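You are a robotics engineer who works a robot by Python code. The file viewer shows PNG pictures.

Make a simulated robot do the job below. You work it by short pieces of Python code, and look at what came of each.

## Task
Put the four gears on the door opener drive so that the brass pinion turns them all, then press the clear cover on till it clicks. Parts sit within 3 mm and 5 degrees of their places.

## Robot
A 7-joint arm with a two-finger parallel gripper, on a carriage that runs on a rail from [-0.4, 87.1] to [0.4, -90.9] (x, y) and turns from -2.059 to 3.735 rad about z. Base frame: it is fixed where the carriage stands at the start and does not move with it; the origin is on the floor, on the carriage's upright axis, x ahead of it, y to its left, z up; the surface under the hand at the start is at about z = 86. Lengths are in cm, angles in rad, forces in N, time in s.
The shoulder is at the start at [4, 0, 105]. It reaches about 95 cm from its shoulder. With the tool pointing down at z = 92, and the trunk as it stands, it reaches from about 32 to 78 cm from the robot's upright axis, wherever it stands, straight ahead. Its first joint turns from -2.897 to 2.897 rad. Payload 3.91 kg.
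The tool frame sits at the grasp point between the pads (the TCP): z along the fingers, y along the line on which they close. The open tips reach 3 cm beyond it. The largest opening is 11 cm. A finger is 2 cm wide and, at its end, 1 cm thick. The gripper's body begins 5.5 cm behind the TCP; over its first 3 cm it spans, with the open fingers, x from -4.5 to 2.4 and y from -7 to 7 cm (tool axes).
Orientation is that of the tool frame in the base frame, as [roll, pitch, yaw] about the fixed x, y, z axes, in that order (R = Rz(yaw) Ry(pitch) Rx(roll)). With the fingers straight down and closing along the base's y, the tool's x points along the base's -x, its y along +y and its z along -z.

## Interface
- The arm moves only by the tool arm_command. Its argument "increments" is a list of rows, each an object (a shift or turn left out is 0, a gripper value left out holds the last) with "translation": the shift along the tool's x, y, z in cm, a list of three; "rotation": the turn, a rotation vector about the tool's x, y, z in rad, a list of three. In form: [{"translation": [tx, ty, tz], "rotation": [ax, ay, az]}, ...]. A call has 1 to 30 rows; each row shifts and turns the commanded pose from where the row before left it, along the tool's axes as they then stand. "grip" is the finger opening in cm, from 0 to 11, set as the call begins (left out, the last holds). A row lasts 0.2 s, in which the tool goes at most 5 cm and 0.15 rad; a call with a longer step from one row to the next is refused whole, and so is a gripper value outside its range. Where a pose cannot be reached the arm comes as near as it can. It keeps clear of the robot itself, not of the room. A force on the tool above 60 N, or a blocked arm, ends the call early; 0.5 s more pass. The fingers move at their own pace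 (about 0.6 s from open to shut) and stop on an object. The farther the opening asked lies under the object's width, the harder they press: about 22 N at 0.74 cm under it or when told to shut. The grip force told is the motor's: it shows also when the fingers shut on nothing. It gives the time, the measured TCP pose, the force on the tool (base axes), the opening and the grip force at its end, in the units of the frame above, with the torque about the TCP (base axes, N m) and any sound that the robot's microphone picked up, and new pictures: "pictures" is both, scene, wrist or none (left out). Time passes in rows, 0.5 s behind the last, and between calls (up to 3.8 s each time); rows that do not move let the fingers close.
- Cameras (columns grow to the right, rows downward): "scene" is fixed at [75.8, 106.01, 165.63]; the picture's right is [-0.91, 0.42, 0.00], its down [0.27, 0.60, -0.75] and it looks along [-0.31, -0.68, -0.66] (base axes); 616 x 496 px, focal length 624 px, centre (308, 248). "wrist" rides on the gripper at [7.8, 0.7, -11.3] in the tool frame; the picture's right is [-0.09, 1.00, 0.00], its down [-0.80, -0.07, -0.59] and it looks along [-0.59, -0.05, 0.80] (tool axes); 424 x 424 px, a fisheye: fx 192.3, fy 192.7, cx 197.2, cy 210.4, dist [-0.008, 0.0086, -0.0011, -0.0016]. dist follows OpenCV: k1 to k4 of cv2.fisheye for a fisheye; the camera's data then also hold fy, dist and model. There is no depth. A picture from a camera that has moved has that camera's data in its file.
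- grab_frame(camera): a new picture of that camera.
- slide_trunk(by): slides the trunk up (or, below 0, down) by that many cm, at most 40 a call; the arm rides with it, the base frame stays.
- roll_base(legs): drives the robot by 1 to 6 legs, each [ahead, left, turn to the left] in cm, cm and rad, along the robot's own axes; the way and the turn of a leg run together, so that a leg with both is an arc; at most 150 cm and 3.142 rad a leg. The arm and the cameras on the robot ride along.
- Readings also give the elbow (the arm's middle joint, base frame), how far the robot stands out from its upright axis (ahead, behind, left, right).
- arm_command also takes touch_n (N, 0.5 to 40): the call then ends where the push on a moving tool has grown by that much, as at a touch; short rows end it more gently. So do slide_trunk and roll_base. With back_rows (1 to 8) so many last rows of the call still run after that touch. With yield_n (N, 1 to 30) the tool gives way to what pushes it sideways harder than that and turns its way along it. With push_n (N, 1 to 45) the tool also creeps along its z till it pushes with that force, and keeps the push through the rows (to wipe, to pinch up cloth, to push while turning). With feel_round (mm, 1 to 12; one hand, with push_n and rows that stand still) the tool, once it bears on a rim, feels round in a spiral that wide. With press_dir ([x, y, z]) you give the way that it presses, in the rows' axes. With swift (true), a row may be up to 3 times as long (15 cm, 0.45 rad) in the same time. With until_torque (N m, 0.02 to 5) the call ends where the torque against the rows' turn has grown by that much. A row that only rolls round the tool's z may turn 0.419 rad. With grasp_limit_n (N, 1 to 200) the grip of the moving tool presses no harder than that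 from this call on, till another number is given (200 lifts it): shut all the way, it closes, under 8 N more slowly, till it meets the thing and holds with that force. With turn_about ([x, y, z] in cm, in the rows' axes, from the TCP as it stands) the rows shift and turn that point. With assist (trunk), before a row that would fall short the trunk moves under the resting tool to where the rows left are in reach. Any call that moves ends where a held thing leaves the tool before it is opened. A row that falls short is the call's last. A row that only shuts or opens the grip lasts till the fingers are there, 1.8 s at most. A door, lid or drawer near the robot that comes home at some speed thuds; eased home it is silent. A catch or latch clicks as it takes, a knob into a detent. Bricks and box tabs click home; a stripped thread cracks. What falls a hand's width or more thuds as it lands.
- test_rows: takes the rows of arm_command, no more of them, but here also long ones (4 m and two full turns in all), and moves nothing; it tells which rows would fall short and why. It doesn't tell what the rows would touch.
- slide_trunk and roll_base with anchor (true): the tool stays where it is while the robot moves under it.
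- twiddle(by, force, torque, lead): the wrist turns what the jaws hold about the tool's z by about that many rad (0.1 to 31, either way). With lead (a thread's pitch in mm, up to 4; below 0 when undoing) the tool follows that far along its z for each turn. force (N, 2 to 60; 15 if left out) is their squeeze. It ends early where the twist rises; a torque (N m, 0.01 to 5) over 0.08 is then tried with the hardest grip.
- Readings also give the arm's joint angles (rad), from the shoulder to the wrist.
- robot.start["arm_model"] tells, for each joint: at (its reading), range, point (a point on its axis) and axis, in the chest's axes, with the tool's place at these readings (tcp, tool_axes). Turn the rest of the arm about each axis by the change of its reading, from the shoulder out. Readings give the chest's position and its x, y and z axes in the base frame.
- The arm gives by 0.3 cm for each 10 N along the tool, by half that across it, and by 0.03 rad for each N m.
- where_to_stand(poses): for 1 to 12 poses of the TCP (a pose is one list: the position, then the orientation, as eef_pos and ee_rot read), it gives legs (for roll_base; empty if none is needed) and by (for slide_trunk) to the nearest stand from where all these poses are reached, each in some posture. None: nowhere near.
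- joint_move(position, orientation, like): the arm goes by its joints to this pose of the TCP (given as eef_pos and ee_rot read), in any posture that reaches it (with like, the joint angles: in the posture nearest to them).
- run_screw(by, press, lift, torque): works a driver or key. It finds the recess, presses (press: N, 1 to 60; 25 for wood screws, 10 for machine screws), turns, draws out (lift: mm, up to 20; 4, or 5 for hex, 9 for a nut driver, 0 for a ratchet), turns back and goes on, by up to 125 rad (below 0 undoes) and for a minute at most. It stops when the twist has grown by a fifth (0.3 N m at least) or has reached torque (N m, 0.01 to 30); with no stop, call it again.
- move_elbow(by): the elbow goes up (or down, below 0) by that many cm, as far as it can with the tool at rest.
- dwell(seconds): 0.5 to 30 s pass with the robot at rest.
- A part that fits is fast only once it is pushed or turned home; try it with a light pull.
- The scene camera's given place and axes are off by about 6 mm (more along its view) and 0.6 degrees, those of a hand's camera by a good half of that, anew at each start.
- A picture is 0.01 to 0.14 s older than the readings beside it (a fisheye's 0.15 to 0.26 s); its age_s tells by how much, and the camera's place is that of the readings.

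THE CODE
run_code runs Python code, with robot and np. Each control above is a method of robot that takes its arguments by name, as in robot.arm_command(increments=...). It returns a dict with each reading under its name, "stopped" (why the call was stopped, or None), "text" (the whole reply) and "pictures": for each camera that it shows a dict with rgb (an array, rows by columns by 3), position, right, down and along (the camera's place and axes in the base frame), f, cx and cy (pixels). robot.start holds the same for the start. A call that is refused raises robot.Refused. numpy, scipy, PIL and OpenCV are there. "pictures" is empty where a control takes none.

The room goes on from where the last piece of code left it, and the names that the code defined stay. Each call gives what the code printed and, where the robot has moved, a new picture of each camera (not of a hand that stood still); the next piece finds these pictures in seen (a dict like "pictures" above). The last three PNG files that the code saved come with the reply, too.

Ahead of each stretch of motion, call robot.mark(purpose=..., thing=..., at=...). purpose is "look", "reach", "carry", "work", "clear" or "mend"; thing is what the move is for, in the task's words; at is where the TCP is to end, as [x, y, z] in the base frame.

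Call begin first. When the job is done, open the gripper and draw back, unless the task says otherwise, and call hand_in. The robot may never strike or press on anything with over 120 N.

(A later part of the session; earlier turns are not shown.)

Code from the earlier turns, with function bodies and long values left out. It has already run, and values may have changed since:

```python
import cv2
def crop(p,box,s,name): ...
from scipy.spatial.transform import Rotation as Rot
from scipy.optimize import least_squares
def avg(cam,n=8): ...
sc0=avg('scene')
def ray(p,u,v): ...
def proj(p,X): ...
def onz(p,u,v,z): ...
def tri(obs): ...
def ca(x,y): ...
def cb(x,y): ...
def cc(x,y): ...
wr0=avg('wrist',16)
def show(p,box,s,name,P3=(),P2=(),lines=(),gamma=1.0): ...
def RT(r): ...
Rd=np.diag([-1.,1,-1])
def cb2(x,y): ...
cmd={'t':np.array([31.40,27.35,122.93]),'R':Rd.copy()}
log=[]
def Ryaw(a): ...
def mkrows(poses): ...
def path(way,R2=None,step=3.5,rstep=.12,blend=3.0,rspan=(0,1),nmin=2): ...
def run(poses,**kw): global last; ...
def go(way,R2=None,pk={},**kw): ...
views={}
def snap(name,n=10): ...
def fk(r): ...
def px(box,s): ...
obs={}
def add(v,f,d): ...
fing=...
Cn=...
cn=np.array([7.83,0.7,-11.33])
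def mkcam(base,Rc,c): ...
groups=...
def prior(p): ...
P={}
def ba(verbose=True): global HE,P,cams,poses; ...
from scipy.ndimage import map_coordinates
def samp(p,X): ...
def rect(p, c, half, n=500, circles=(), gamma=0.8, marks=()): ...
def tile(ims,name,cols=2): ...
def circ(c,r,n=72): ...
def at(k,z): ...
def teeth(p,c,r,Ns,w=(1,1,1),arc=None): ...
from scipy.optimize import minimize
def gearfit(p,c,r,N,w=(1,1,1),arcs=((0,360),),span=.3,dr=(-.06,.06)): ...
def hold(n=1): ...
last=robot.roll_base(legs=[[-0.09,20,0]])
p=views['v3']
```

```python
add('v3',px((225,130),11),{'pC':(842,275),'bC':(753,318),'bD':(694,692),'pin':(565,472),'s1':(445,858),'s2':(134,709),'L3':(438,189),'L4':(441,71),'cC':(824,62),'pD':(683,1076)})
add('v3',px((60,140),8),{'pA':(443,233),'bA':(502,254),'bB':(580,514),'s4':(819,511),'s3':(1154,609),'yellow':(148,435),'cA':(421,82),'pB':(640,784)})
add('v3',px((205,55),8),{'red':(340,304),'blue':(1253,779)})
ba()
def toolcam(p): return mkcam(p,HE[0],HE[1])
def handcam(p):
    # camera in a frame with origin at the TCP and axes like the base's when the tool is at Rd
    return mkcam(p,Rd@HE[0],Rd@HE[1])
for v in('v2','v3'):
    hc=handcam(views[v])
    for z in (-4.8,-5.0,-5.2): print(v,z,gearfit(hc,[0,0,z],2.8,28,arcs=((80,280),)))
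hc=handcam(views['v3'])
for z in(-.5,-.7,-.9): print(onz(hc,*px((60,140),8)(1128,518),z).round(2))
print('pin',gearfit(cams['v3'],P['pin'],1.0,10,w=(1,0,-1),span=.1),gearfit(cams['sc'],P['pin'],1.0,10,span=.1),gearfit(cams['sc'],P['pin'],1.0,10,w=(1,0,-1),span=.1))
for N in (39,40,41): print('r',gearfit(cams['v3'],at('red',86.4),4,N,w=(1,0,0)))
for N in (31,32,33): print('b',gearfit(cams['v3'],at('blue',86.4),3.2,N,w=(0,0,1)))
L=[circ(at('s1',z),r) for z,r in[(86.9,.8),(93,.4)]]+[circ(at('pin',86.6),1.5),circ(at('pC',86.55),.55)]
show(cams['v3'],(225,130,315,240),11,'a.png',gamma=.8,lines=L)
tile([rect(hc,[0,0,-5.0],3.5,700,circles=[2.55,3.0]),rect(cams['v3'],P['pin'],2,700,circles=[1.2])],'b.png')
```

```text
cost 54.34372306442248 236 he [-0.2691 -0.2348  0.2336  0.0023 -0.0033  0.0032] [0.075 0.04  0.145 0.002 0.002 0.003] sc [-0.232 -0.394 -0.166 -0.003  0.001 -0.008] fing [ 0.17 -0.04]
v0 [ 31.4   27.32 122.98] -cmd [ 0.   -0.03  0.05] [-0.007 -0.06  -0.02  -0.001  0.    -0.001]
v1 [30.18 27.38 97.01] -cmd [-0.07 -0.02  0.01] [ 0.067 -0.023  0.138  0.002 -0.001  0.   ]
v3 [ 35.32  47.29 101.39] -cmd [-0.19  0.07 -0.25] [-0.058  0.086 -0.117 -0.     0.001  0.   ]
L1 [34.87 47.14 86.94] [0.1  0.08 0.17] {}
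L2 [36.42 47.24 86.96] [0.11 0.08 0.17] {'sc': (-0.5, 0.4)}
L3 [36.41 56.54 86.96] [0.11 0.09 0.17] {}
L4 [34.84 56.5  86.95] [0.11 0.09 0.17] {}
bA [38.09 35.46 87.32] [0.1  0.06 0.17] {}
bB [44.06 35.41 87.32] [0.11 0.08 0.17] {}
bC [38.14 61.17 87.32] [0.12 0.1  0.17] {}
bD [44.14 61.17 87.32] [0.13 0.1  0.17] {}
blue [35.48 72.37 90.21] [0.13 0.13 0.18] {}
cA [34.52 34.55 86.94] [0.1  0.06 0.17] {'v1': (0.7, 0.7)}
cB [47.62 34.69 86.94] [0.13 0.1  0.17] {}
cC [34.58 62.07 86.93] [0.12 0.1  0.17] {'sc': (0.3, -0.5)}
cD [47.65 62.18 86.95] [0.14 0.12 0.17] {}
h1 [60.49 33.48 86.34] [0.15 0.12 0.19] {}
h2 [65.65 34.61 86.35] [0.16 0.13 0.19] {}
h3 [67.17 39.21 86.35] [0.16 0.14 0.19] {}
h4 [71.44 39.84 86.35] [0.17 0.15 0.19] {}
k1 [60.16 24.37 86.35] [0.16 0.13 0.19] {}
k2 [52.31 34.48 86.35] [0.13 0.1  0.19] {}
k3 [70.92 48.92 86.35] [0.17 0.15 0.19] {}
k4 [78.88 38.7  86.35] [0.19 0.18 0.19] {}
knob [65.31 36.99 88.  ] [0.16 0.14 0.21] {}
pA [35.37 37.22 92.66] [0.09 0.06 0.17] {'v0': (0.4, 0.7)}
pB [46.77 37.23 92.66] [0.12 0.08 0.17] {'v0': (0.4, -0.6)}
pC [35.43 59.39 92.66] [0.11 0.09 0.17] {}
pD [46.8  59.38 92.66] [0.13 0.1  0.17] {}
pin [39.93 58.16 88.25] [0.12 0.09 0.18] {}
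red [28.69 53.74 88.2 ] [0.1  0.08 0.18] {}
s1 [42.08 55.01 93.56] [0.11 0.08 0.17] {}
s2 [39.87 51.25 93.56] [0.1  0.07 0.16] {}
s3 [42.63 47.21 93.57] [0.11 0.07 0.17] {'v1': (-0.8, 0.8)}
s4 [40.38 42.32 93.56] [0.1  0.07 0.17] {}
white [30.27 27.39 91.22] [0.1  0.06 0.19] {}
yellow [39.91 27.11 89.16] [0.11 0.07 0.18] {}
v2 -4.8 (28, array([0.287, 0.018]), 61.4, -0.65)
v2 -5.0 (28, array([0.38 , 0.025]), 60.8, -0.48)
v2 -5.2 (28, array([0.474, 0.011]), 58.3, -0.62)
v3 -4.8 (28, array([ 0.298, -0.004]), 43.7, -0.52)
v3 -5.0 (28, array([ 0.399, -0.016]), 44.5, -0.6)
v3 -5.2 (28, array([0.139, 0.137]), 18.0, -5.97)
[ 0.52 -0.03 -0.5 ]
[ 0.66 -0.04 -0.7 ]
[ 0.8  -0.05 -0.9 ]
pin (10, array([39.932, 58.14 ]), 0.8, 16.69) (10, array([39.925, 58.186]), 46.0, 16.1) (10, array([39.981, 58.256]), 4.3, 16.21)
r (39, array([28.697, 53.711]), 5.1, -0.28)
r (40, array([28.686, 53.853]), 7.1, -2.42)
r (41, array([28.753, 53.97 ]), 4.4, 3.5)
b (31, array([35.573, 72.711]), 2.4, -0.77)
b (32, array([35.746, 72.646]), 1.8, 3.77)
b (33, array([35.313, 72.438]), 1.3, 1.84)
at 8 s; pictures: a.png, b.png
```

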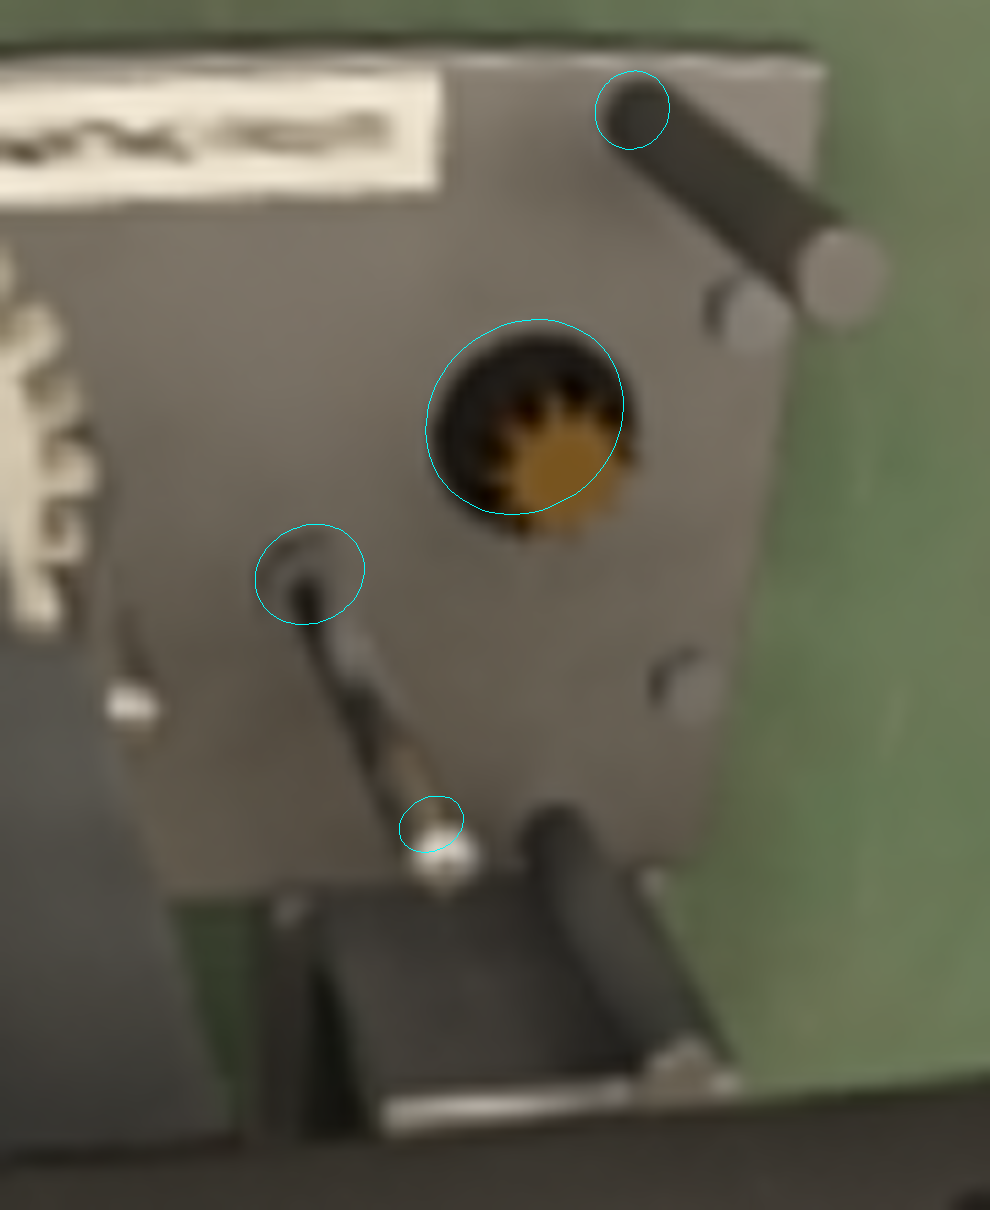

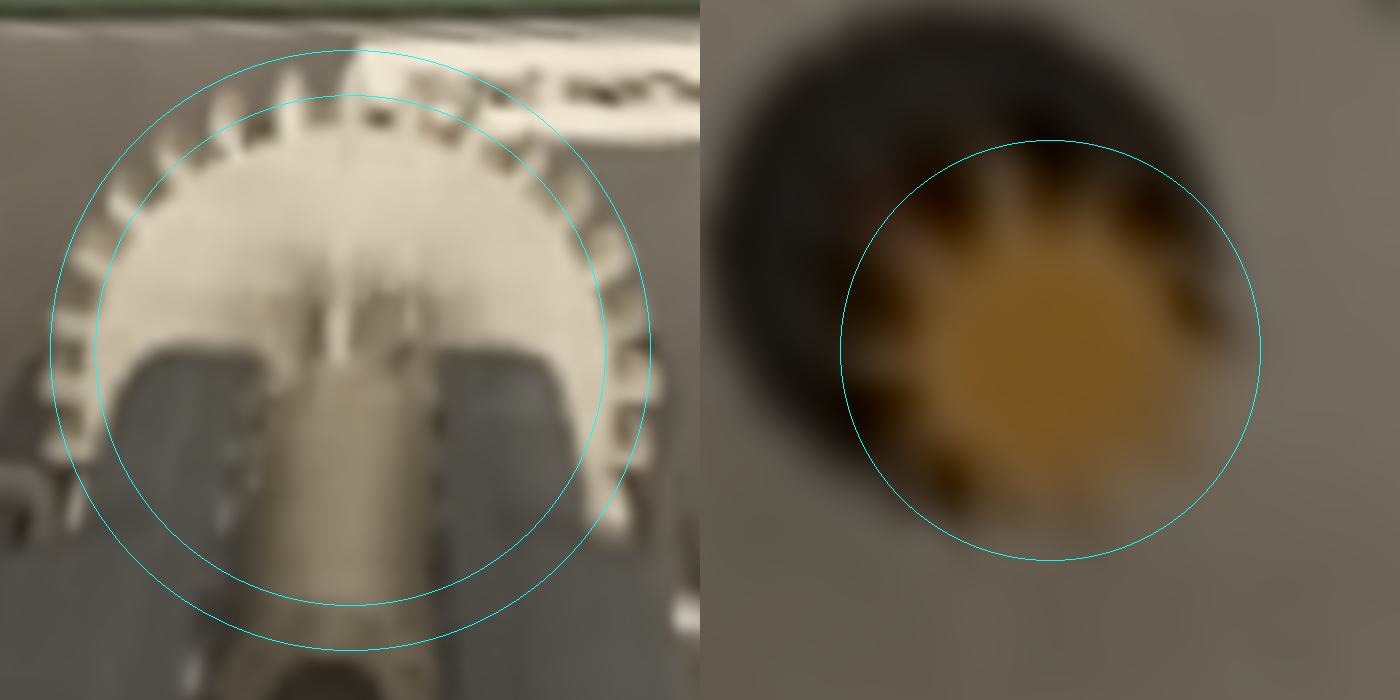

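```python
sc3=avg('scene',6)
def camfor(p):
    R,t=prior(p); return mkcam(p,R@HE[0],t+R@HE[1])
def sccam(p):
    q=dict(cams['sc']); q['f32']=p['f32']; q['rgb']=p['rgb']; return q
show(views['v2'],(260,130,420,290),7,'a.png',gamma=.7)
show(sccam(sc3),(360,240,410,305),15,'b.png',gamma=.7)
print(views['v2']['position'],views['v3']['position'])
for c,r in log: print(c['t'].round(2),fk(r)[1].round(2),r['eef_pos'])
print(fk(last))
```

```text
noise 1.1004153333948987 None
[ 22.43  28.13 102.81] [ 27.56  47.93 112.82]
[30.25 27.4  97.  ] [30.13 27.21 96.72] [30.1, 27.36, 96.89]
[30.42 27.41 91.5 ] [30.29 27.33 91.36] [30.26, 27.46, 91.39]
[30.42 27.41 91.5 ] [30.33 27.34 91.36] [30.26, 27.45, 91.36]
[ 35.5   27.41 101.5 ] [ 35.3   27.11 101.44] [35.31, 27.25, 101.55]
(array([[-0.99999698,  0.00407595, -0.00056462],
       [ 0.00407598,  0.99999715, -0.00004532],
       [ 0.00056476, -0.00004763, -0.99999984]]), array([ 35.37497561,  47.22265859, 101.61426749]))
at 8 s; pictures: a.png, b.png
```

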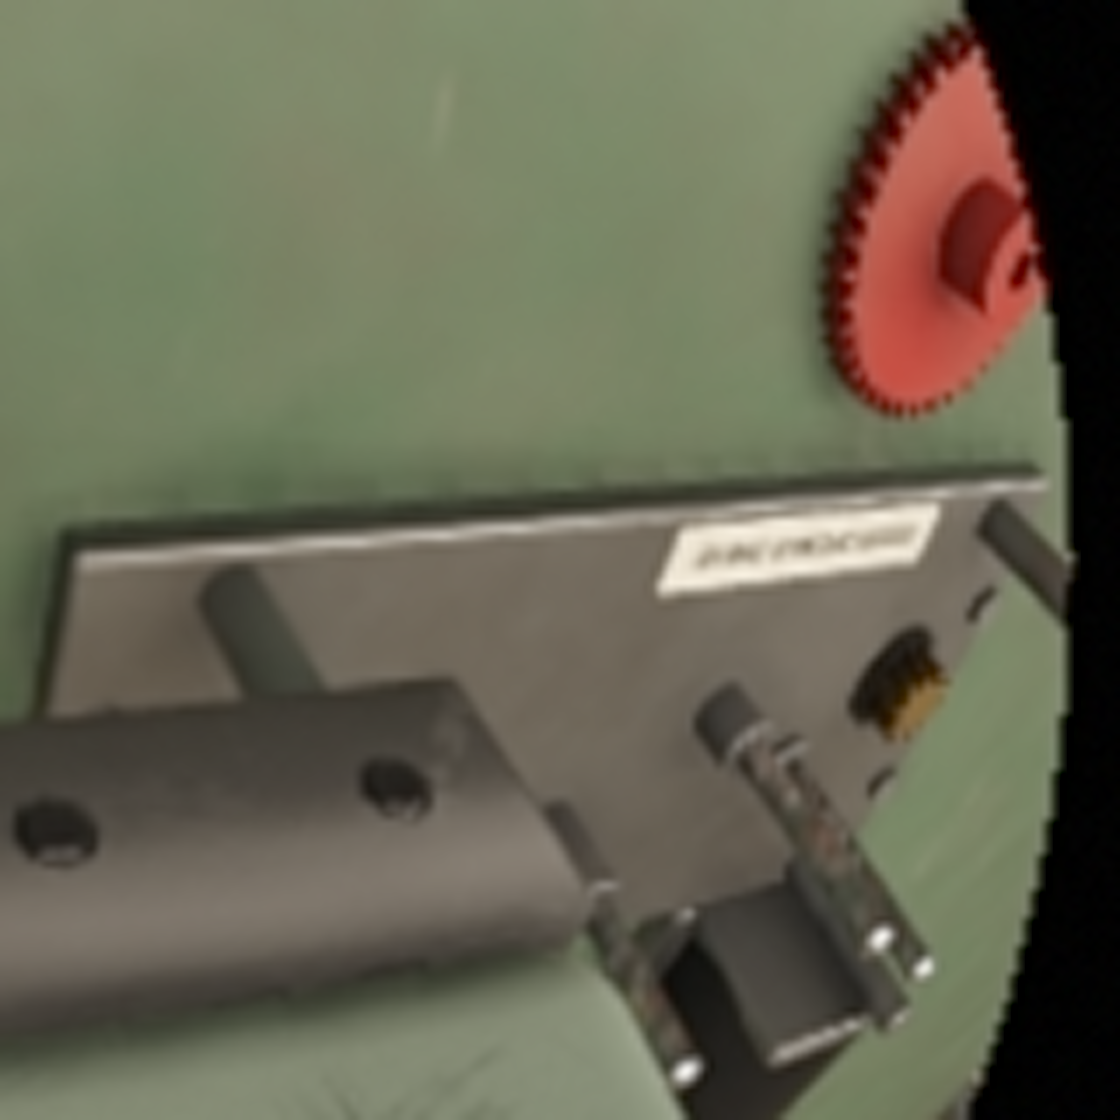

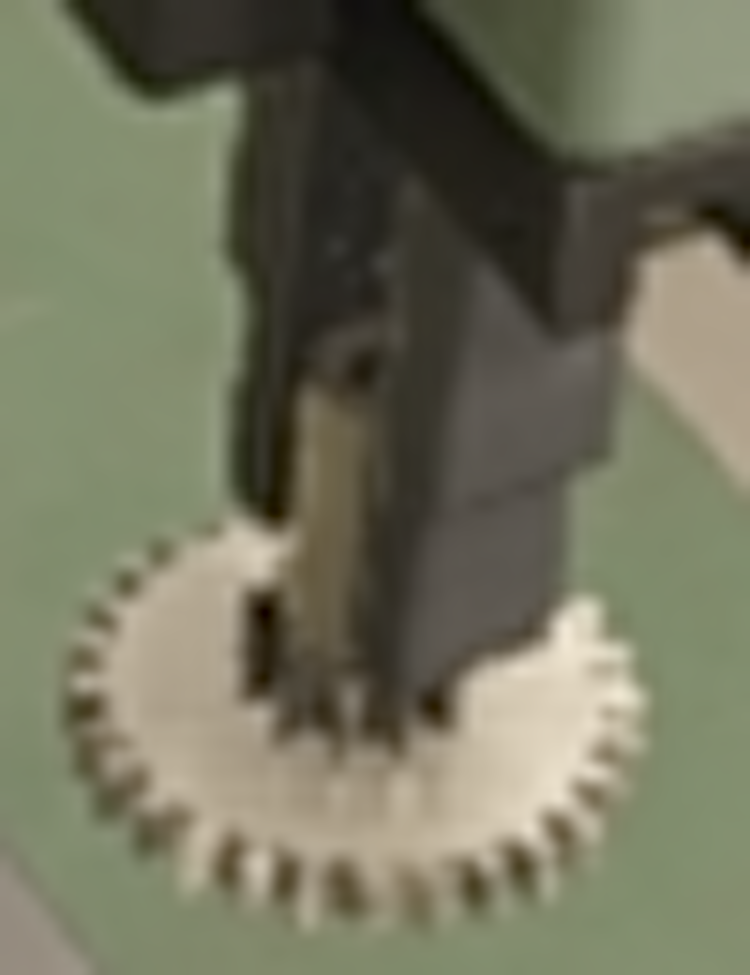

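```python
add('v2',px((260,130),7),{'red':(1020,272),'cA':(78,552),'cC':(1047,482),'L1':(681,527),'L2':(657,597),'L3':(919,566),'L4':(941,505),'s3':(685,1070),'s2':(881,938),'s1':(923,967),'pin':(919,707)})
add('v2',px((140,120),8),{'w2':(487,678)})
add('v3',px((60,140),8),{'w3':(1128,518)})
add('sc',px((360,240),15),{'w3':(368,366)})
def discobs(v,name,cam,c,r,N,**kw):
    g=gearfit(cam,c,r,N,**kw); print(v,name,g); obs[(v,name)]=proj(cam,np.r_[g[1],c[2]])
discobs('v1','wd',cams['v1'],at('white',86.8),2.75,28)
discobs('sc','wd',cams['sc'],at('white',86.8),2.75,28)
discobs('v2','wd2',camfor(views['v2']),at('white',86.8),2.75,28,arcs=((80,280),))
discobs('v3','wd3',cams['v3'],[35.45,47.3,96.9],2.75,28,arcs=((80,280),))
discobs('sc','wd3',sccam(sc3),[35.45,47.3,96.9],2.75,28,arcs=((-100,190),))
import inspect
inhand=[[('w2','v2'),('w3','v3')],[('wd2','v2'),('wd3','v3')]]
same=[('white','w2',(.05,.1,.01)),('wd','wd2',(.05,.1,.01))]
soft={'wd':.6,'wd2':.6,'wd3':.6}
def ba(verbose=True):
    global cams,HE,P,poses
    names=sorted({k for v,k in obs}); vs=[v for v in views if any(a==v for a,b in obs)]
    X0=[]
    for k in names:
        o=[((sc0 if v=='sc' else views[v]),*uv) for (v,kk),uv in obs.items() if kk==k]
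        X0.append(P[k] if k in P else tri(o)[0] if len(o)>1 else onz(*o[0],88))
    pr={v:prior(views[v]) for v in vs}
    Rs=Rot.from_matrix(np.array([sc0[a] for a in('right','down','along')]).T).as_matrix()
    byv={v:[k for (a,k) in obs if a==v] for v in vs+['sc']}
    UV={v:np.array([obs[(v,k)] for k in ks]) for v,ks in byv.items()}; SG={v:np.array([soft.get(k,.35) for k in ks]) for v,ks in byv.items()}
    def un(x):
        C=Rot.from_rotvec(x[3:6]).as_matrix()@Cn; c=cn+x[:3]
        cams={'sc':mkcam(sc0,Rot.from_rotvec(x[9:12]).as_matrix()@Rs,sc0['position']+x[6:9])}; poses={}
        for i,v in enumerate(vs):
            d=x[14+6*i:20+6*i]; R=Rot.from_rotvec(d[3:]).as_matrix()@pr[v][0]; t=pr[v][1]+d[:3]
            cams[v]=mkcam(views[v],R@C,t+R@c); poses[v]=(R,t)
        return cams,(C,c),dict(zip(names,x[14+6*len(vs):].reshape(-1,3))),poses
    def res(x):
        cams,(C,c),P,po=un(x)
        r=[x[:3]/.25,x[3:6]/.005,x[6:9]/.7,x[9:12]/.01,[(x[12]-.15)/.15,x[13]/.1]]
        for i in range(len(vs)): r+=[x[14+6*i:17+6*i]/.06,x[17+6*i:20+6*i]/.0015]
        for v,ks in byv.items():
            e=(proj(cams[v],np.array([P[k] for k in ks]))-UV[v])/SG[v][:,None]; r.append((e/(1+(e*e).sum(1,keepdims=True)/9)**.25).ravel())
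        for g in groups:
            z=np.array([P[k][2] for k in g if k in P]); r.append((z-z.mean())/.02)
        for g in inhand:
            T=np.array([po[v][0].T@(P[k]-po[v][1]) for k,v in g]); r.append((T-T.mean(0)).ravel()/.01)
        for a,b,sg in same: r.append((P[a]-P[b])/sg)
        tc=mkcam(wr0,C,c)
        for sx,sy,g,uv in fing: r.append((proj(tc,[sx*1.0,sy*(g/2+x[12]),3+x[13]])-uv)/.8)
        r.append((x[14+6*len(vs):]-np.ravel(X0))/30)
        return np.concatenate(r)
    s=least_squares(res,np.r_[np.zeros(14+6*len(vs)),np.ravel(X0)],x_scale='jac')
    cams,HE,P,poses=un(s.x); sd=np.sqrt(np.diag(np.linalg.inv(s.jac.T@s.jac)))
    print('cost',s.cost,len(s.fun)-len(s.x),'he',s.x[:6].round(4),sd[:6].round(3),'sc',s.x[6:12].round(3),'fing',s.x[12:14].round(2))
    for i,v in enumerate(vs): print(v,poses[v][1].round(2),'-cmd',(poses[v][1]-views[v]['cmd_t']).round(2),s.x[14+6*i:20+6*i].round(3))
    if verbose:
        for k,e in zip(names,sd[14+6*len(vs):].reshape(-1,3)): print(k,P[k].round(2),e.round(2),{v:tuple((proj(cams[v],P[k])-uv).round(1).tolist()) for (v,kk),uv in obs.items() if kk==k and np.linalg.norm(proj(cams[v],P[k])-uv)>.6})
ba()
print(P['w3']-poses['v3'][1],P['wd3']-poses['v3'][1])
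```

```text
v1 wd (28, array([30.221, 27.427]), 47.9, -0.71)
sc wd (28, array([30.313, 27.495]), 20.4, -0.19)
v2 wd2 (28, array([30.476, 27.479]), 61.1, -0.45)
v3 wd3 (28, array([35.462, 47.298]), 43.4, -0.76)
sc wd3 (28, array([35.395, 47.416]), 31.3, -1.06)
cost 70.04059095521964 292 he [-0.2483 -0.2056  0.1804  0.0038 -0.0028  0.0034] [0.085 0.043 0.159 0.001 0.002 0.003] sc [-0.741 -0.678 -0.304 -0.004 -0.002 -0.008] fing [ 0.19 -0.03]
v0 [ 31.42  27.36 122.98] -cmd [0.02 0.01 0.05] [ 0.009 -0.024 -0.014 -0.001 -0.    -0.001]
v1 [30.21 27.4  97.09] -cmd [-0.04  0.    0.09] [ 0.101  0.002  0.22   0.003 -0.002  0.   ]
v2 [30.2  27.43 91.3 ] -cmd [-0.22  0.02 -0.2 ] [-0.069 -0.017 -0.131 -0.002  0.001  0.   ]
v3 [ 35.34  47.25 101.43] -cmd [-0.17  0.03 -0.21] [-0.036  0.044 -0.073 -0.     0.001 -0.   ]
L1 [34.82 47.08 87.17] [0.11 0.07 0.18] {}
L2 [36.39 47.19 87.19] [0.11 0.07 0.18] {'sc': (-0.5, 0.5)}
L3 [36.37 56.45 87.19] [0.12 0.08 0.18] {'sc': (-0.5, 0.3), 'v2': (-0.5, -0.6)}
L4 [34.81 56.4  87.18] [0.12 0.08 0.18] {}
bA [38.03 35.45 87.54] [0.1  0.06 0.18] {}
bB [43.97 35.4  87.54] [0.11 0.08 0.18] {}
bC [38.07 61.03 87.54] [0.13 0.09 0.18] {}
bD [44.04 61.03 87.54] [0.13 0.1  0.18] {}
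blue [35.42 72.18 90.41] [0.14 0.12 0.18] {}
cA [34.42 34.49 87.16] [0.1  0.05 0.18] {'v0': (-0.5, -0.5), 'v3': (-0.8, -0.4)}
cB [47.5  34.67 87.17] [0.13 0.1  0.18] {}
cC [34.53 61.93 87.15] [0.12 0.1  0.18] {'sc': (0.3, -0.6)}
cD [47.52 62.04 87.17] [0.14 0.11 0.18] {}
h1 [60.31 33.46 86.6 ] [0.14 0.12 0.19] {}
h2 [65.45 34.58 86.61] [0.15 0.13 0.19] {}
h3 [66.95 39.16 86.6 ] [0.16 0.14 0.19] {}
h4 [71.2  39.79 86.6 ] [0.16 0.15 0.19] {}
k1 [59.98 24.39 86.6 ] [0.15 0.13 0.19] {}
k2 [52.18 34.47 86.6 ] [0.13 0.1  0.19] {}
k3 [70.68 48.82 86.6 ] [0.17 0.15 0.19] {}
k4 [78.61 38.63 86.6 ] [0.18 0.18 0.19] {}
knob [65.1  36.96 88.26] [0.15 0.14 0.21] {}
pA [35.32 37.22 92.86] [0.1  0.06 0.17] {'v0': (0.4, 0.7)}
pB [46.66 37.22 92.86] [0.12 0.08 0.17] {'v0': (0.5, -0.7)}
pC [35.37 59.27 92.86] [0.12 0.09 0.17] {}
pD [46.67 59.25 92.86] [0.13 0.1  0.17] {}
pin [39.83 58.05 88.46] [0.12 0.09 0.18] {}
red [28.68 53.65 88.42] [0.11 0.08 0.18] {}
s1 [41.97 54.92 93.78] [0.12 0.08 0.17] {}
s2 [39.79 51.18 93.78] [0.11 0.07 0.17] {}
s3 [42.53 47.17 93.78] [0.11 0.07 0.17] {'v1': (-0.6, 0.8)}
s4 [40.3  42.3  93.78] [0.11 0.07 0.17] {}
w2 [30.31 27.42 91.4 ] [0.1  0.06 0.18] {}
w3 [ 35.45  47.24 101.54] [0.1  0.06 0.17] {}
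wd [30.24 27.46 86.96] [0.11 0.07 0.19] {}
wd2 [30.25 27.46 86.96] [0.11 0.06 0.19] {}
wd3 [35.38 47.29 97.09] [0.11 0.07 0.19] {'sc': (-0.6, -0.3)}
white [30.26 27.42 91.4 ] [0.1  0.06 0.18] {}
yellow [39.84 27.14 89.38] [0.11 0.07 0.18] {}
[ 0.10638596 -0.00888945  0.10829925] [ 0.03748355  0.03469092 -4.34057491]
at 8 s; pictures: none, as the robot has not moved
```

```python
NI=20
def ba(verbose=True,sf=.01):
    global cams,HE,P,poses,INTR
    names=sorted({k for v,k in obs}); vs=[v for v in views if any(a==v for a,b in obs)]
    X0=[]
    for k in names:
        o=[((sc0 if v=='sc' else views[v]),*uv) for (v,kk),uv in obs.items() if kk==k]
        X0.append(P[k] if k in P else tri(o)[0] if len(o)>1 else onz(*o[0],88))
    pr={v:prior(views[v]) for v in vs}
    Rs=Rot.from_matrix(np.array([sc0[a] for a in('right','down','along')]).T).as_matrix()
    byv={v:[k for (a,k) in obs if a==v] for v in vs+['sc']}
    UV={v:np.array([obs[(v,k)] for k in ks]) for v,ks in byv.items()}; SG={v:np.array([soft.get(k,.35) for k in ks]) for v,ks in byv.items()}
    def intr(x): return {'f':192.3*(1+x[14]),'fy':192.7*(1+x[14]+x[15]),'cx':197.2+x[16],'cy':210.4+x[17],'dist':wr0['dist']+[x[18],0,0,0]}
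    def un(x):
        C=Rot.from_rotvec(x[3:6]).as_matrix()@Cn; c=cn+x[:3]
        cams={'sc':mkcam(sc0,Rot.from_rotvec(x[9:12]).as_matrix()@Rs,sc0['position']+x[6:9])}; poses={}
        cams['sc']['f']=624.1*(1+x[19])
        for i,v in enumerate(vs):
            d=x[NI+6*i:NI+6+6*i]; R=Rot.from_rotvec(d[3:]).as_matrix()@pr[v][0]; t=pr[v][1]+d[:3]
            cams[v]=mkcam({**views[v],**intr(x)},R@C,t+R@c); poses[v]=(R,t)
        return cams,(C,c),dict(zip(names,x[NI+6*len(vs):].reshape(-1,3))),poses
    def res(x):
        cams,(C,c),P,po=un(x)
        r=[x[:3]/.25,x[3:6]/.005,x[6:9]/.7,x[9:12]/.01,[(x[12]-.15)/.15,x[13]/.1],x[14:20]/np.array([sf,sf/5,100*sf,100*sf,sf/2,sf/2])]
        for i in range(len(vs)): r+=[x[NI+6*i:NI+3+6*i]/.06,x[NI+3+6*i:NI+6+6*i]/.0015]
        for v,ks in byv.items():
            e=(proj(cams[v],np.array([P[k] for k in ks]))-UV[v])/SG[v][:,None]; r.append((e/(1+(e*e).sum(1,keepdims=True)/9)**.25).ravel())
        for g in groups:
            z=np.array([P[k][2] for k in g if k in P]); r.append((z-z.mean())/.02)
        for g in inhand:
            T=np.array([po[v][0].T@(P[k]-po[v][1]) for k,v in g]); r.append((T-T.mean(0)).ravel()/.01)
        for a,b,sg in same: r.append((P[a]-P[b])/sg)
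        tc=mkcam({**wr0,**intr(x)},C,c)
        for sx,sy,g,uv in fing: r.append((proj(tc,[sx*1.0,sy*(g/2+x[12]),3+x[13]])-uv)/.8)
        r.append((x[NI+6*len(vs):]-np.ravel(X0))/30)
        return np.concatenate(r)
    s=least_squares(res,np.r_[np.zeros(NI+6*len(vs)),np.ravel(X0)],x_scale='jac')
    cams,HE,P,poses=un(s.x); sd=np.sqrt(np.diag(np.linalg.inv(s.jac.T@s.jac))); INTR=intr(s.x)
    print('cost',s.cost,len(s.fun)-len(s.x),'he',s.x[:6].round(4),sd[:6].round(3),'sc',s.x[6:12].round(3),'fing',s.x[12:14].round(2),'intr',s.x[14:20].round(4),sd[14:20].round(4))
    for i,v in enumerate(vs): print(v,poses[v][1].round(2),'-cmd',(poses[v][1]-views[v]['cmd_t']).round(2),s.x[NI+6*i:NI+6+6*i].round(3))
    if verbose:
        for k,e in zip(names,sd[NI+6*len(vs):].reshape(-1,3)): print(k,P[k].round(2),e.round(2),{v:tuple((proj(cams[v],P[k])-uv).round(1).tolist()) for (v,kk),uv in obs.items() if kk==k and np.linalg.norm(proj(cams[v],P[k])-uv)>.6})
ba()
print(P['w3']-poses['v3'][1],P['wd3']-poses['v3'][1],P['s1']-P['wd3'])
```

```text
cost 69.26933831276351 292 he [-0.2497 -0.1897  0.1851  0.0019 -0.0022  0.0023] [0.089 0.051 0.163 0.003 0.003 0.003] sc [-0.645 -0.532 -0.125 -0.004 -0.002 -0.008] fing [ 0.18 -0.03] intr [ 0.0005  0.0003  0.5989 -0.1225 -0.0009  0.0034] [0.0042 0.0018 0.6944 0.5957 0.0023 0.0042]
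v0 [ 31.41  27.37 122.98] -cmd [0.01 0.02 0.05] [ 0.006 -0.014 -0.015 -0.    -0.    -0.001]
v1 [30.21 27.4  97.09] -cmd [-0.04  0.    0.09] [ 0.1    0.001  0.22   0.003 -0.002  0.   ]
v2 [30.2  27.43 91.29] -cmd [-0.22  0.02 -0.21] [-0.068 -0.018 -0.133 -0.002  0.001  0.   ]
v3 [ 35.35  47.24 101.43] -cmd [-0.16  0.02 -0.21] [-0.034  0.035 -0.072 -0.     0.001 -0.   ]
L1 [34.82 47.06 87.17] [0.11 0.08 0.18] {}
L2 [36.39 47.16 87.18] [0.11 0.08 0.18] {'sc': (-0.5, 0.5)}
L3 [36.37 56.43 87.19] [0.12 0.09 0.18] {'sc': (-0.5, 0.3), 'v2': (-0.5, -0.6)}
L4 [34.81 56.38 87.18] [0.12 0.09 0.18] {}
bA [38.02 35.43 87.54] [0.11 0.07 0.18] {}
bB [43.96 35.38 87.54] [0.12 0.08 0.18] {}
bC [38.08 61.01 87.54] [0.13 0.1  0.18] {}
bD [44.04 61.   87.54] [0.13 0.11 0.18] {}
blue [35.43 72.16 90.4 ] [0.15 0.12 0.19] {}
cA [34.41 34.48 87.16] [0.11 0.06 0.18] {'v0': (-0.5, -0.5), 'v3': (-0.8, -0.4)}
cB [47.49 34.65 87.17] [0.13 0.1  0.18] {}
cC [34.54 61.9  87.15] [0.13 0.1  0.18] {'sc': (0.3, -0.6)}
cD [47.53 62.01 87.17] [0.14 0.12 0.18] {}
h1 [60.28 33.43 86.6 ] [0.15 0.13 0.2 ] {}
h2 [65.42 34.55 86.61] [0.16 0.14 0.2 ] {}
h3 [66.93 39.12 86.61] [0.16 0.15 0.2 ] {}
h4 [71.18 39.75 86.61] [0.17 0.16 0.2 ] {}
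k1 [59.95 24.37 86.61] [0.15 0.14 0.2 ] {}
k2 [52.16 34.45 86.61] [0.13 0.11 0.2 ] {}
k3 [70.67 48.78 86.61] [0.17 0.16 0.2 ] {}
k4 [78.59 38.59 86.61] [0.19 0.18 0.2 ] {}
knob [65.08 36.92 88.25] [0.15 0.15 0.22] {}
pA [35.32 37.2  92.86] [0.1  0.06 0.18] {'v0': (0.4, 0.7)}
pB [46.65 37.2  92.85] [0.12 0.08 0.18] {'v0': (0.5, -0.7)}
pC [35.38 59.25 92.85] [0.12 0.09 0.18] {}
pD [46.67 59.22 92.86] [0.13 0.11 0.18] {}
pin [39.84 58.03 88.46] [0.12 0.09 0.18] {}
red [28.69 53.64 88.42] [0.11 0.08 0.18] {}
s1 [41.98 54.9  93.78] [0.12 0.09 0.18] {}
s2 [39.79 51.16 93.78] [0.11 0.08 0.18] {}
s3 [42.53 47.15 93.78] [0.11 0.07 0.18] {'v1': (-0.6, 0.8)}
s4 [40.3  42.28 93.77] [0.11 0.07 0.18] {}
w2 [30.31 27.43 91.4 ] [0.1  0.06 0.18] {}
w3 [ 35.45  47.24 101.54] [0.11 0.06 0.18] {}
wd [30.24 27.45 86.95] [0.11 0.08 0.2 ] {}
wd2 [30.25 27.46 86.95] [0.11 0.06 0.2 ] {}
wd3 [35.38 47.28 97.09] [0.11 0.07 0.2 ] {'sc': (-0.5, -0.3)}
white [30.27 27.42 91.4 ] [0.1  0.06 0.18] {}
yellow [39.83 27.13 89.38] [0.12 0.07 0.19] {}
[ 0.10558611 -0.00645543  0.10413727] [ 0.03755753  0.0337125  -4.34280673] [ 6.59449166  7.61926009 -3.31020897]
at 8 s; pictures: none, as the robot has not moved
```

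```python
q=avg('wrist',8)
print(q['position'],views['v3']['position'])
def shift(a,b,box):
    A=a['f32'][box[1]:box[3],box[0]:box[2]].mean(-1).astype(np.float32);B=b['f32'][box[1]:box[3],box[0]:box[2]].mean(-1).astype(np.float32)
    return cv2.findTransformECC(A,B,np.eye(2,3,dtype=np.float32),cv2.MOTION_TRANSLATION)[1][:,2]
print(shift(views['v3'],q,(240,120,380,220)),shift(views['v3'],q,(60,130,160,230)))
loose={'v1':5}
src=None
def ba(verbose=True,sf=.002):
    global cams,HE,P,poses,INTR
    names=sorted({k for v,k in obs}); vs=[v for v in views if any(a==v for a,b in obs)]
    X0=[]
    for k in names:
        o=[((sc0 if v=='sc' else views[v]),*uv) for (v,kk),uv in obs.items() if kk==k]
        X0.append(P[k] if k in P else tri(o)[0] if len(o)>1 else onz(*o[0],88))
    pr={v:prior(views[v]) for v in vs}
    Rs=Rot.from_matrix(np.array([sc0[a] for a in('right','down','along')]).T).as_matrix()
    byv={v:[k for (a,k) in obs if a==v] for v in vs+['sc']}
    UV={v:np.array([obs[(v,k)] for k in ks]) for v,ks in byv.items()}; SG={v:np.array([soft.get(k,.35) for k in ks]) for v,ks in byv.items()}
    def intr(x): return {'f':192.3*(1+x[14]),'fy':192.7*(1+x[14]+x[15]),'cx':197.2+x[16],'cy':210.4+x[17],'dist':wr0['dist']+[x[18],0,0,0]}
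    def un(x):
        C=Rot.from_rotvec(x[3:6]).as_matrix()@Cn; c=cn+x[:3]
        cams={'sc':mkcam(sc0,Rot.from_rotvec(x[9:12]).as_matrix()@Rs,sc0['position']+x[6:9])}; poses={}
        cams['sc']['f']=624.1*(1+x[19])
        for i,v in enumerate(vs):
            d=x[NI+6*i:NI+6+6*i]; R=Rot.from_rotvec(d[3:]).as_matrix()@pr[v][0]; t=pr[v][1]+d[:3]
            cams[v]=mkcam({**views[v],**intr(x)},R@C,t+R@c); poses[v]=(R,t)
        return cams,(C,c),dict(zip(names,x[NI+6*len(vs):].reshape(-1,3))),poses
    def res(x):
        cams,(C,c),P,po=un(x)
        r=[x[:3]/.25,x[3:6]/.005,x[6:9]/.7,x[9:12]/.01,[(x[12]-.15)/.15,x[13]/.1],x[14:20]/np.array([sf,sf/5,200*sf,200*sf,sf/2,sf/2])]
        for i,v in enumerate(vs): r+=[x[NI+6*i:NI+3+6*i]/.06/loose.get(v,1),x[NI+3+6*i:NI+6+6*i]/.0015/loose.get(v,1)]
        for v,ks in byv.items():
            e=(proj(cams[v],np.array([P[k] for k in ks]))-UV[v])/SG[v][:,None]; r.append((e/(1+(e*e).sum(1,keepdims=True)/9)**.25).ravel())
        for g in groups:
            z=np.array([P[k][2] for k in g if k in P]); r.append((z-z.mean())/.02)
        for g in inhand:
            T=np.array([po[v][0].T@(P[k]-po[v][1]) for k,v in g]); r.append((T-T.mean(0)).ravel()/.01)
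        for a,b,sg in same: r.append((P[a]-P[b])/sg)
        tc=mkcam({**wr0,**intr(x)},C,c)
        for sx,sy,g,uv in fing: r.append((proj(tc,[sx*1.0,sy*(g/2+x[12]),3+x[13]])-uv)/.8)
        r.append((x[NI+6*len(vs):]-np.ravel(X0))/30)
        return np.concatenate(r)
    s=least_squares(res,np.r_[np.zeros(NI+6*len(vs)),np.ravel(X0)],x_scale='jac')
    cams,HE,P,poses=un(s.x); sd=np.sqrt(np.diag(np.linalg.inv(s.jac.T@s.jac))); INTR=intr(s.x)
    print('cost',s.cost,len(s.fun)-len(s.x),'he',s.x[:6].round(4),sd[:6].round(3),'sc',s.x[6:12].round(3),'fing',s.x[12:14].round(2),'intr',s.x[14:20].round(4))
    for i,v in enumerate(vs): print(v,poses[v][1].round(2),'-cmd',(poses[v][1]-views[v]['cmd_t']).round(2),s.x[NI+6*i:NI+6+6*i].round(3))
    if verbose:
        for k,e in zip(names,sd[NI+6*len(vs):].reshape(-1,3)): print(k,P[k].round(2),e.round(2),{v:tuple((proj(cams[v],P[k])-uv).round(1).tolist()) for (v,kk),uv in obs.items() if kk==k and np.linalg.norm(proj(cams[v],P[k])-uv)>.6})
ba()
print(P['w3']-poses['v3'][1],P['wd3']-poses['v3'][1],P['s1']-P['wd3'])
```

```text
noise 1.6114355597359287 None
[ 27.56  47.93 112.82] [ 27.56  47.93 112.82]
[0.0010926 0.0015975] [0.00203308 0.001582  ]
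cost 53.87241052291413 292 he [-0.2459 -0.1846  0.1756  0.0049 -0.0025  0.002 ] [0.086 0.047 0.16  0.002 0.003 0.003] sc [-0.979 -0.757 -0.425 -0.005 -0.002 -0.006] fing [ 0.18 -0.04] intr [ 0.0004  0.      0.1639 -0.0662  0.0001  0.0002]
v0 [ 31.44  27.38 123.02] -cmd [0.04 0.03 0.09] [ 0.035  0.002  0.018  0.    -0.001 -0.001]
v1 [30.26 27.37 97.24] -cmd [ 0.01 -0.03  0.24] [ 0.144 -0.033  0.363  0.004 -0.003  0.002]
v2 [30.25 27.43 91.4 ] -cmd [-0.17  0.02 -0.1 ] [-0.019 -0.014 -0.027 -0.001  0.     0.   ]
v3 [ 35.37  47.23 101.5 ] -cmd [-0.14  0.01 -0.14] [-0.015  0.019 -0.003 -0.     0.    -0.   ]
L1 [34.82 47.03 87.32] [0.11 0.08 0.18] {}
L2 [36.39 47.14 87.33] [0.11 0.08 0.18] {'sc': (-0.5, 0.5)}
L3 [36.35 56.38 87.34] [0.12 0.09 0.18] {'sc': (-0.5, 0.3), 'v2': (-0.5, -0.6)}
L4 [34.8  56.32 87.33] [0.12 0.09 0.18] {}
bA [38.05 35.44 87.69] [0.11 0.07 0.18] {}
bB [43.96 35.39 87.69] [0.12 0.08 0.18] {}
bC [38.05 60.95 87.69] [0.13 0.1  0.18] {}
bD [43.99 60.95 87.69] [0.13 0.1  0.18] {}
blue [35.39 72.05 90.52] [0.14 0.12 0.19] {}
cA [34.44 34.48 87.31] [0.11 0.06 0.18] {'v0': (-0.5, -0.5), 'v3': (-0.8, -0.4)}
cB [47.49 34.67 87.32] [0.13 0.1  0.18] {}
cC [34.52 61.83 87.3 ] [0.12 0.1  0.18] {'sc': (0.3, -0.7), 'v2': (0.6, 0.2)}
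cD [47.47 61.97 87.32] [0.14 0.12 0.18] {}
h1 [60.26 33.48 86.76] [0.15 0.12 0.2 ] {}
h2 [65.38 34.6  86.76] [0.16 0.14 0.2 ] {}
h3 [66.87 39.18 86.76] [0.16 0.15 0.2 ] {}
h4 [71.11 39.81 86.76] [0.17 0.16 0.2 ] {}
k1 [59.95 24.43 86.76] [0.15 0.13 0.2 ] {}
k2 [52.15 34.48 86.76] [0.13 0.11 0.2 ] {}
k3 [70.57 48.83 86.76] [0.17 0.15 0.2 ] {}
k4 [78.5  38.67 86.76] [0.19 0.18 0.2 ] {}
knob [65.03 36.98 88.41] [0.16 0.14 0.22] {}
pA [35.35 37.2  93.  ] [0.1  0.06 0.18] {'v0': (0.4, 0.8)}
pB [46.64 37.23 92.99] [0.12 0.08 0.18] {'v0': (0.5, -0.7)}
pC [35.36 59.19 92.99] [0.12 0.09 0.18] {}
pD [46.62 59.19 92.99] [0.13 0.1  0.18] {}
pin [39.81 57.98 88.6 ] [0.12 0.09 0.18] {}
red [28.69 53.58 88.55] [0.11 0.08 0.18] {}
s1 [41.95 54.87 93.91] [0.12 0.08 0.18] {}
s2 [39.77 51.14 93.91] [0.11 0.07 0.17] {}
s3 [42.51 47.14 93.92] [0.11 0.07 0.17] {'v1': (-0.7, 0.7)}
s4 [40.29 42.28 93.91] [0.11 0.07 0.18] {}
w2 [30.34 27.43 91.54] [0.1  0.06 0.18] {}
w3 [ 35.45  47.23 101.64] [0.11 0.06 0.18] {}
wd [30.28 27.44 87.1 ] [0.11 0.08 0.2 ] {}
wd2 [30.28 27.46 87.1 ] [0.11 0.07 0.2 ] {}
wd3 [35.39 47.26 97.21] [0.11 0.07 0.19] {}
white [30.31 27.4  91.54] [0.1  0.07 0.18] {}
yellow [39.87 27.15 89.54] [0.12 0.08 0.19] {}
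[ 0.08749716 -0.00157442  0.14122811] [ 0.02221986  0.03100851 -4.29511369] [ 6.55765753  7.60894484 -3.29329491]
at 8 s; pictures: none, as the robot has not moved
```

```python
def camfor(p):
    R,t=prior(p); return mkcam({**p,**INTR},R@HE[0],t+R@HE[1])
def handcam(p): return mkcam({**p,**INTR},Rd@HE[0],Rd@HE[1])
tg=cmd['t']+[6.55,7.61,-1.7]
go([tg+[-.5,-.6,1.2],tg],Ryaw(np.radians(2.85)),pk=dict(step=2.5))
```

```text
clock: 9.2
eef_pos: [41.88, 54.75, 99.76]
ee_rot: [3.139, 0.0, -3.09]
wrist_force: [0.8, 0.1, -0.6]
wrist_torque: [0.02, 0.01, 0.01]
finger_gap: 1.49
gripper_force: 22.0
joint angles: [-0.654, 0.445, 0.113, 1.737, -0.056, 0.962, 0.737]
elbow: [19.47, 32.44, 137.64]
joints allow a turn about the tool's z of: [3.142, -4.538]
trunk travel left (down, up): [-49.5, 9.5]
robot x, y, heading: [-0.06, 20.26, -0.003]
stands out: [47.7, 20.9, 88.1, 132.1]
chest position: [0.0, 20.15, 105.15]
chest axes: [[1.0, -0.0033, 0.0001], [0.0033, 1.0, 0.0001], [-0.0001, -0.0001, 1.0]]
cmd [42.06 54.83 99.94]
at 9 s; pictures: scene, wrist
```

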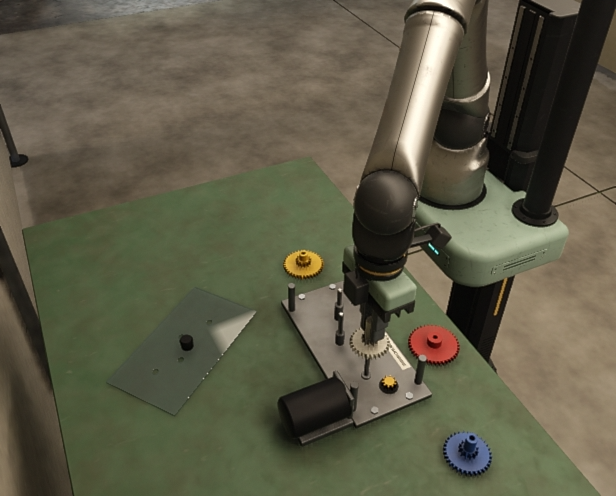

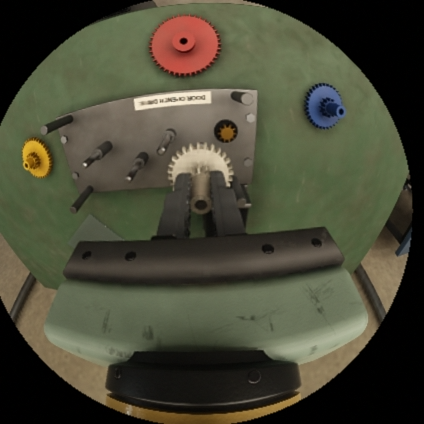

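```python
p=snap('v4'); sc4=avg('scene',6)
c=camfor(p)
stat=['s1','s2','s3','s4','pA','pB','pC','pD','bA','bB','bC','bD','L1','L2','L3','L4','cA','cB','cC','cD','pin','red','blue','yellow']
show(c,(60,60,330,250),5,'a.png',gamma=.8,P3=[P[k] for k in stat])
show(sccam(sc4),(340,300,400,390),11,'b.png',gamma=.7,lines=[circ(at('s1',95.5),3),[at('s1',87.5),at('s1',101)]])
```

```text
noise 4.4626753773273435 None
noise 1.099379207403946 None
at 9 s; pictures: a.png, b.png
```

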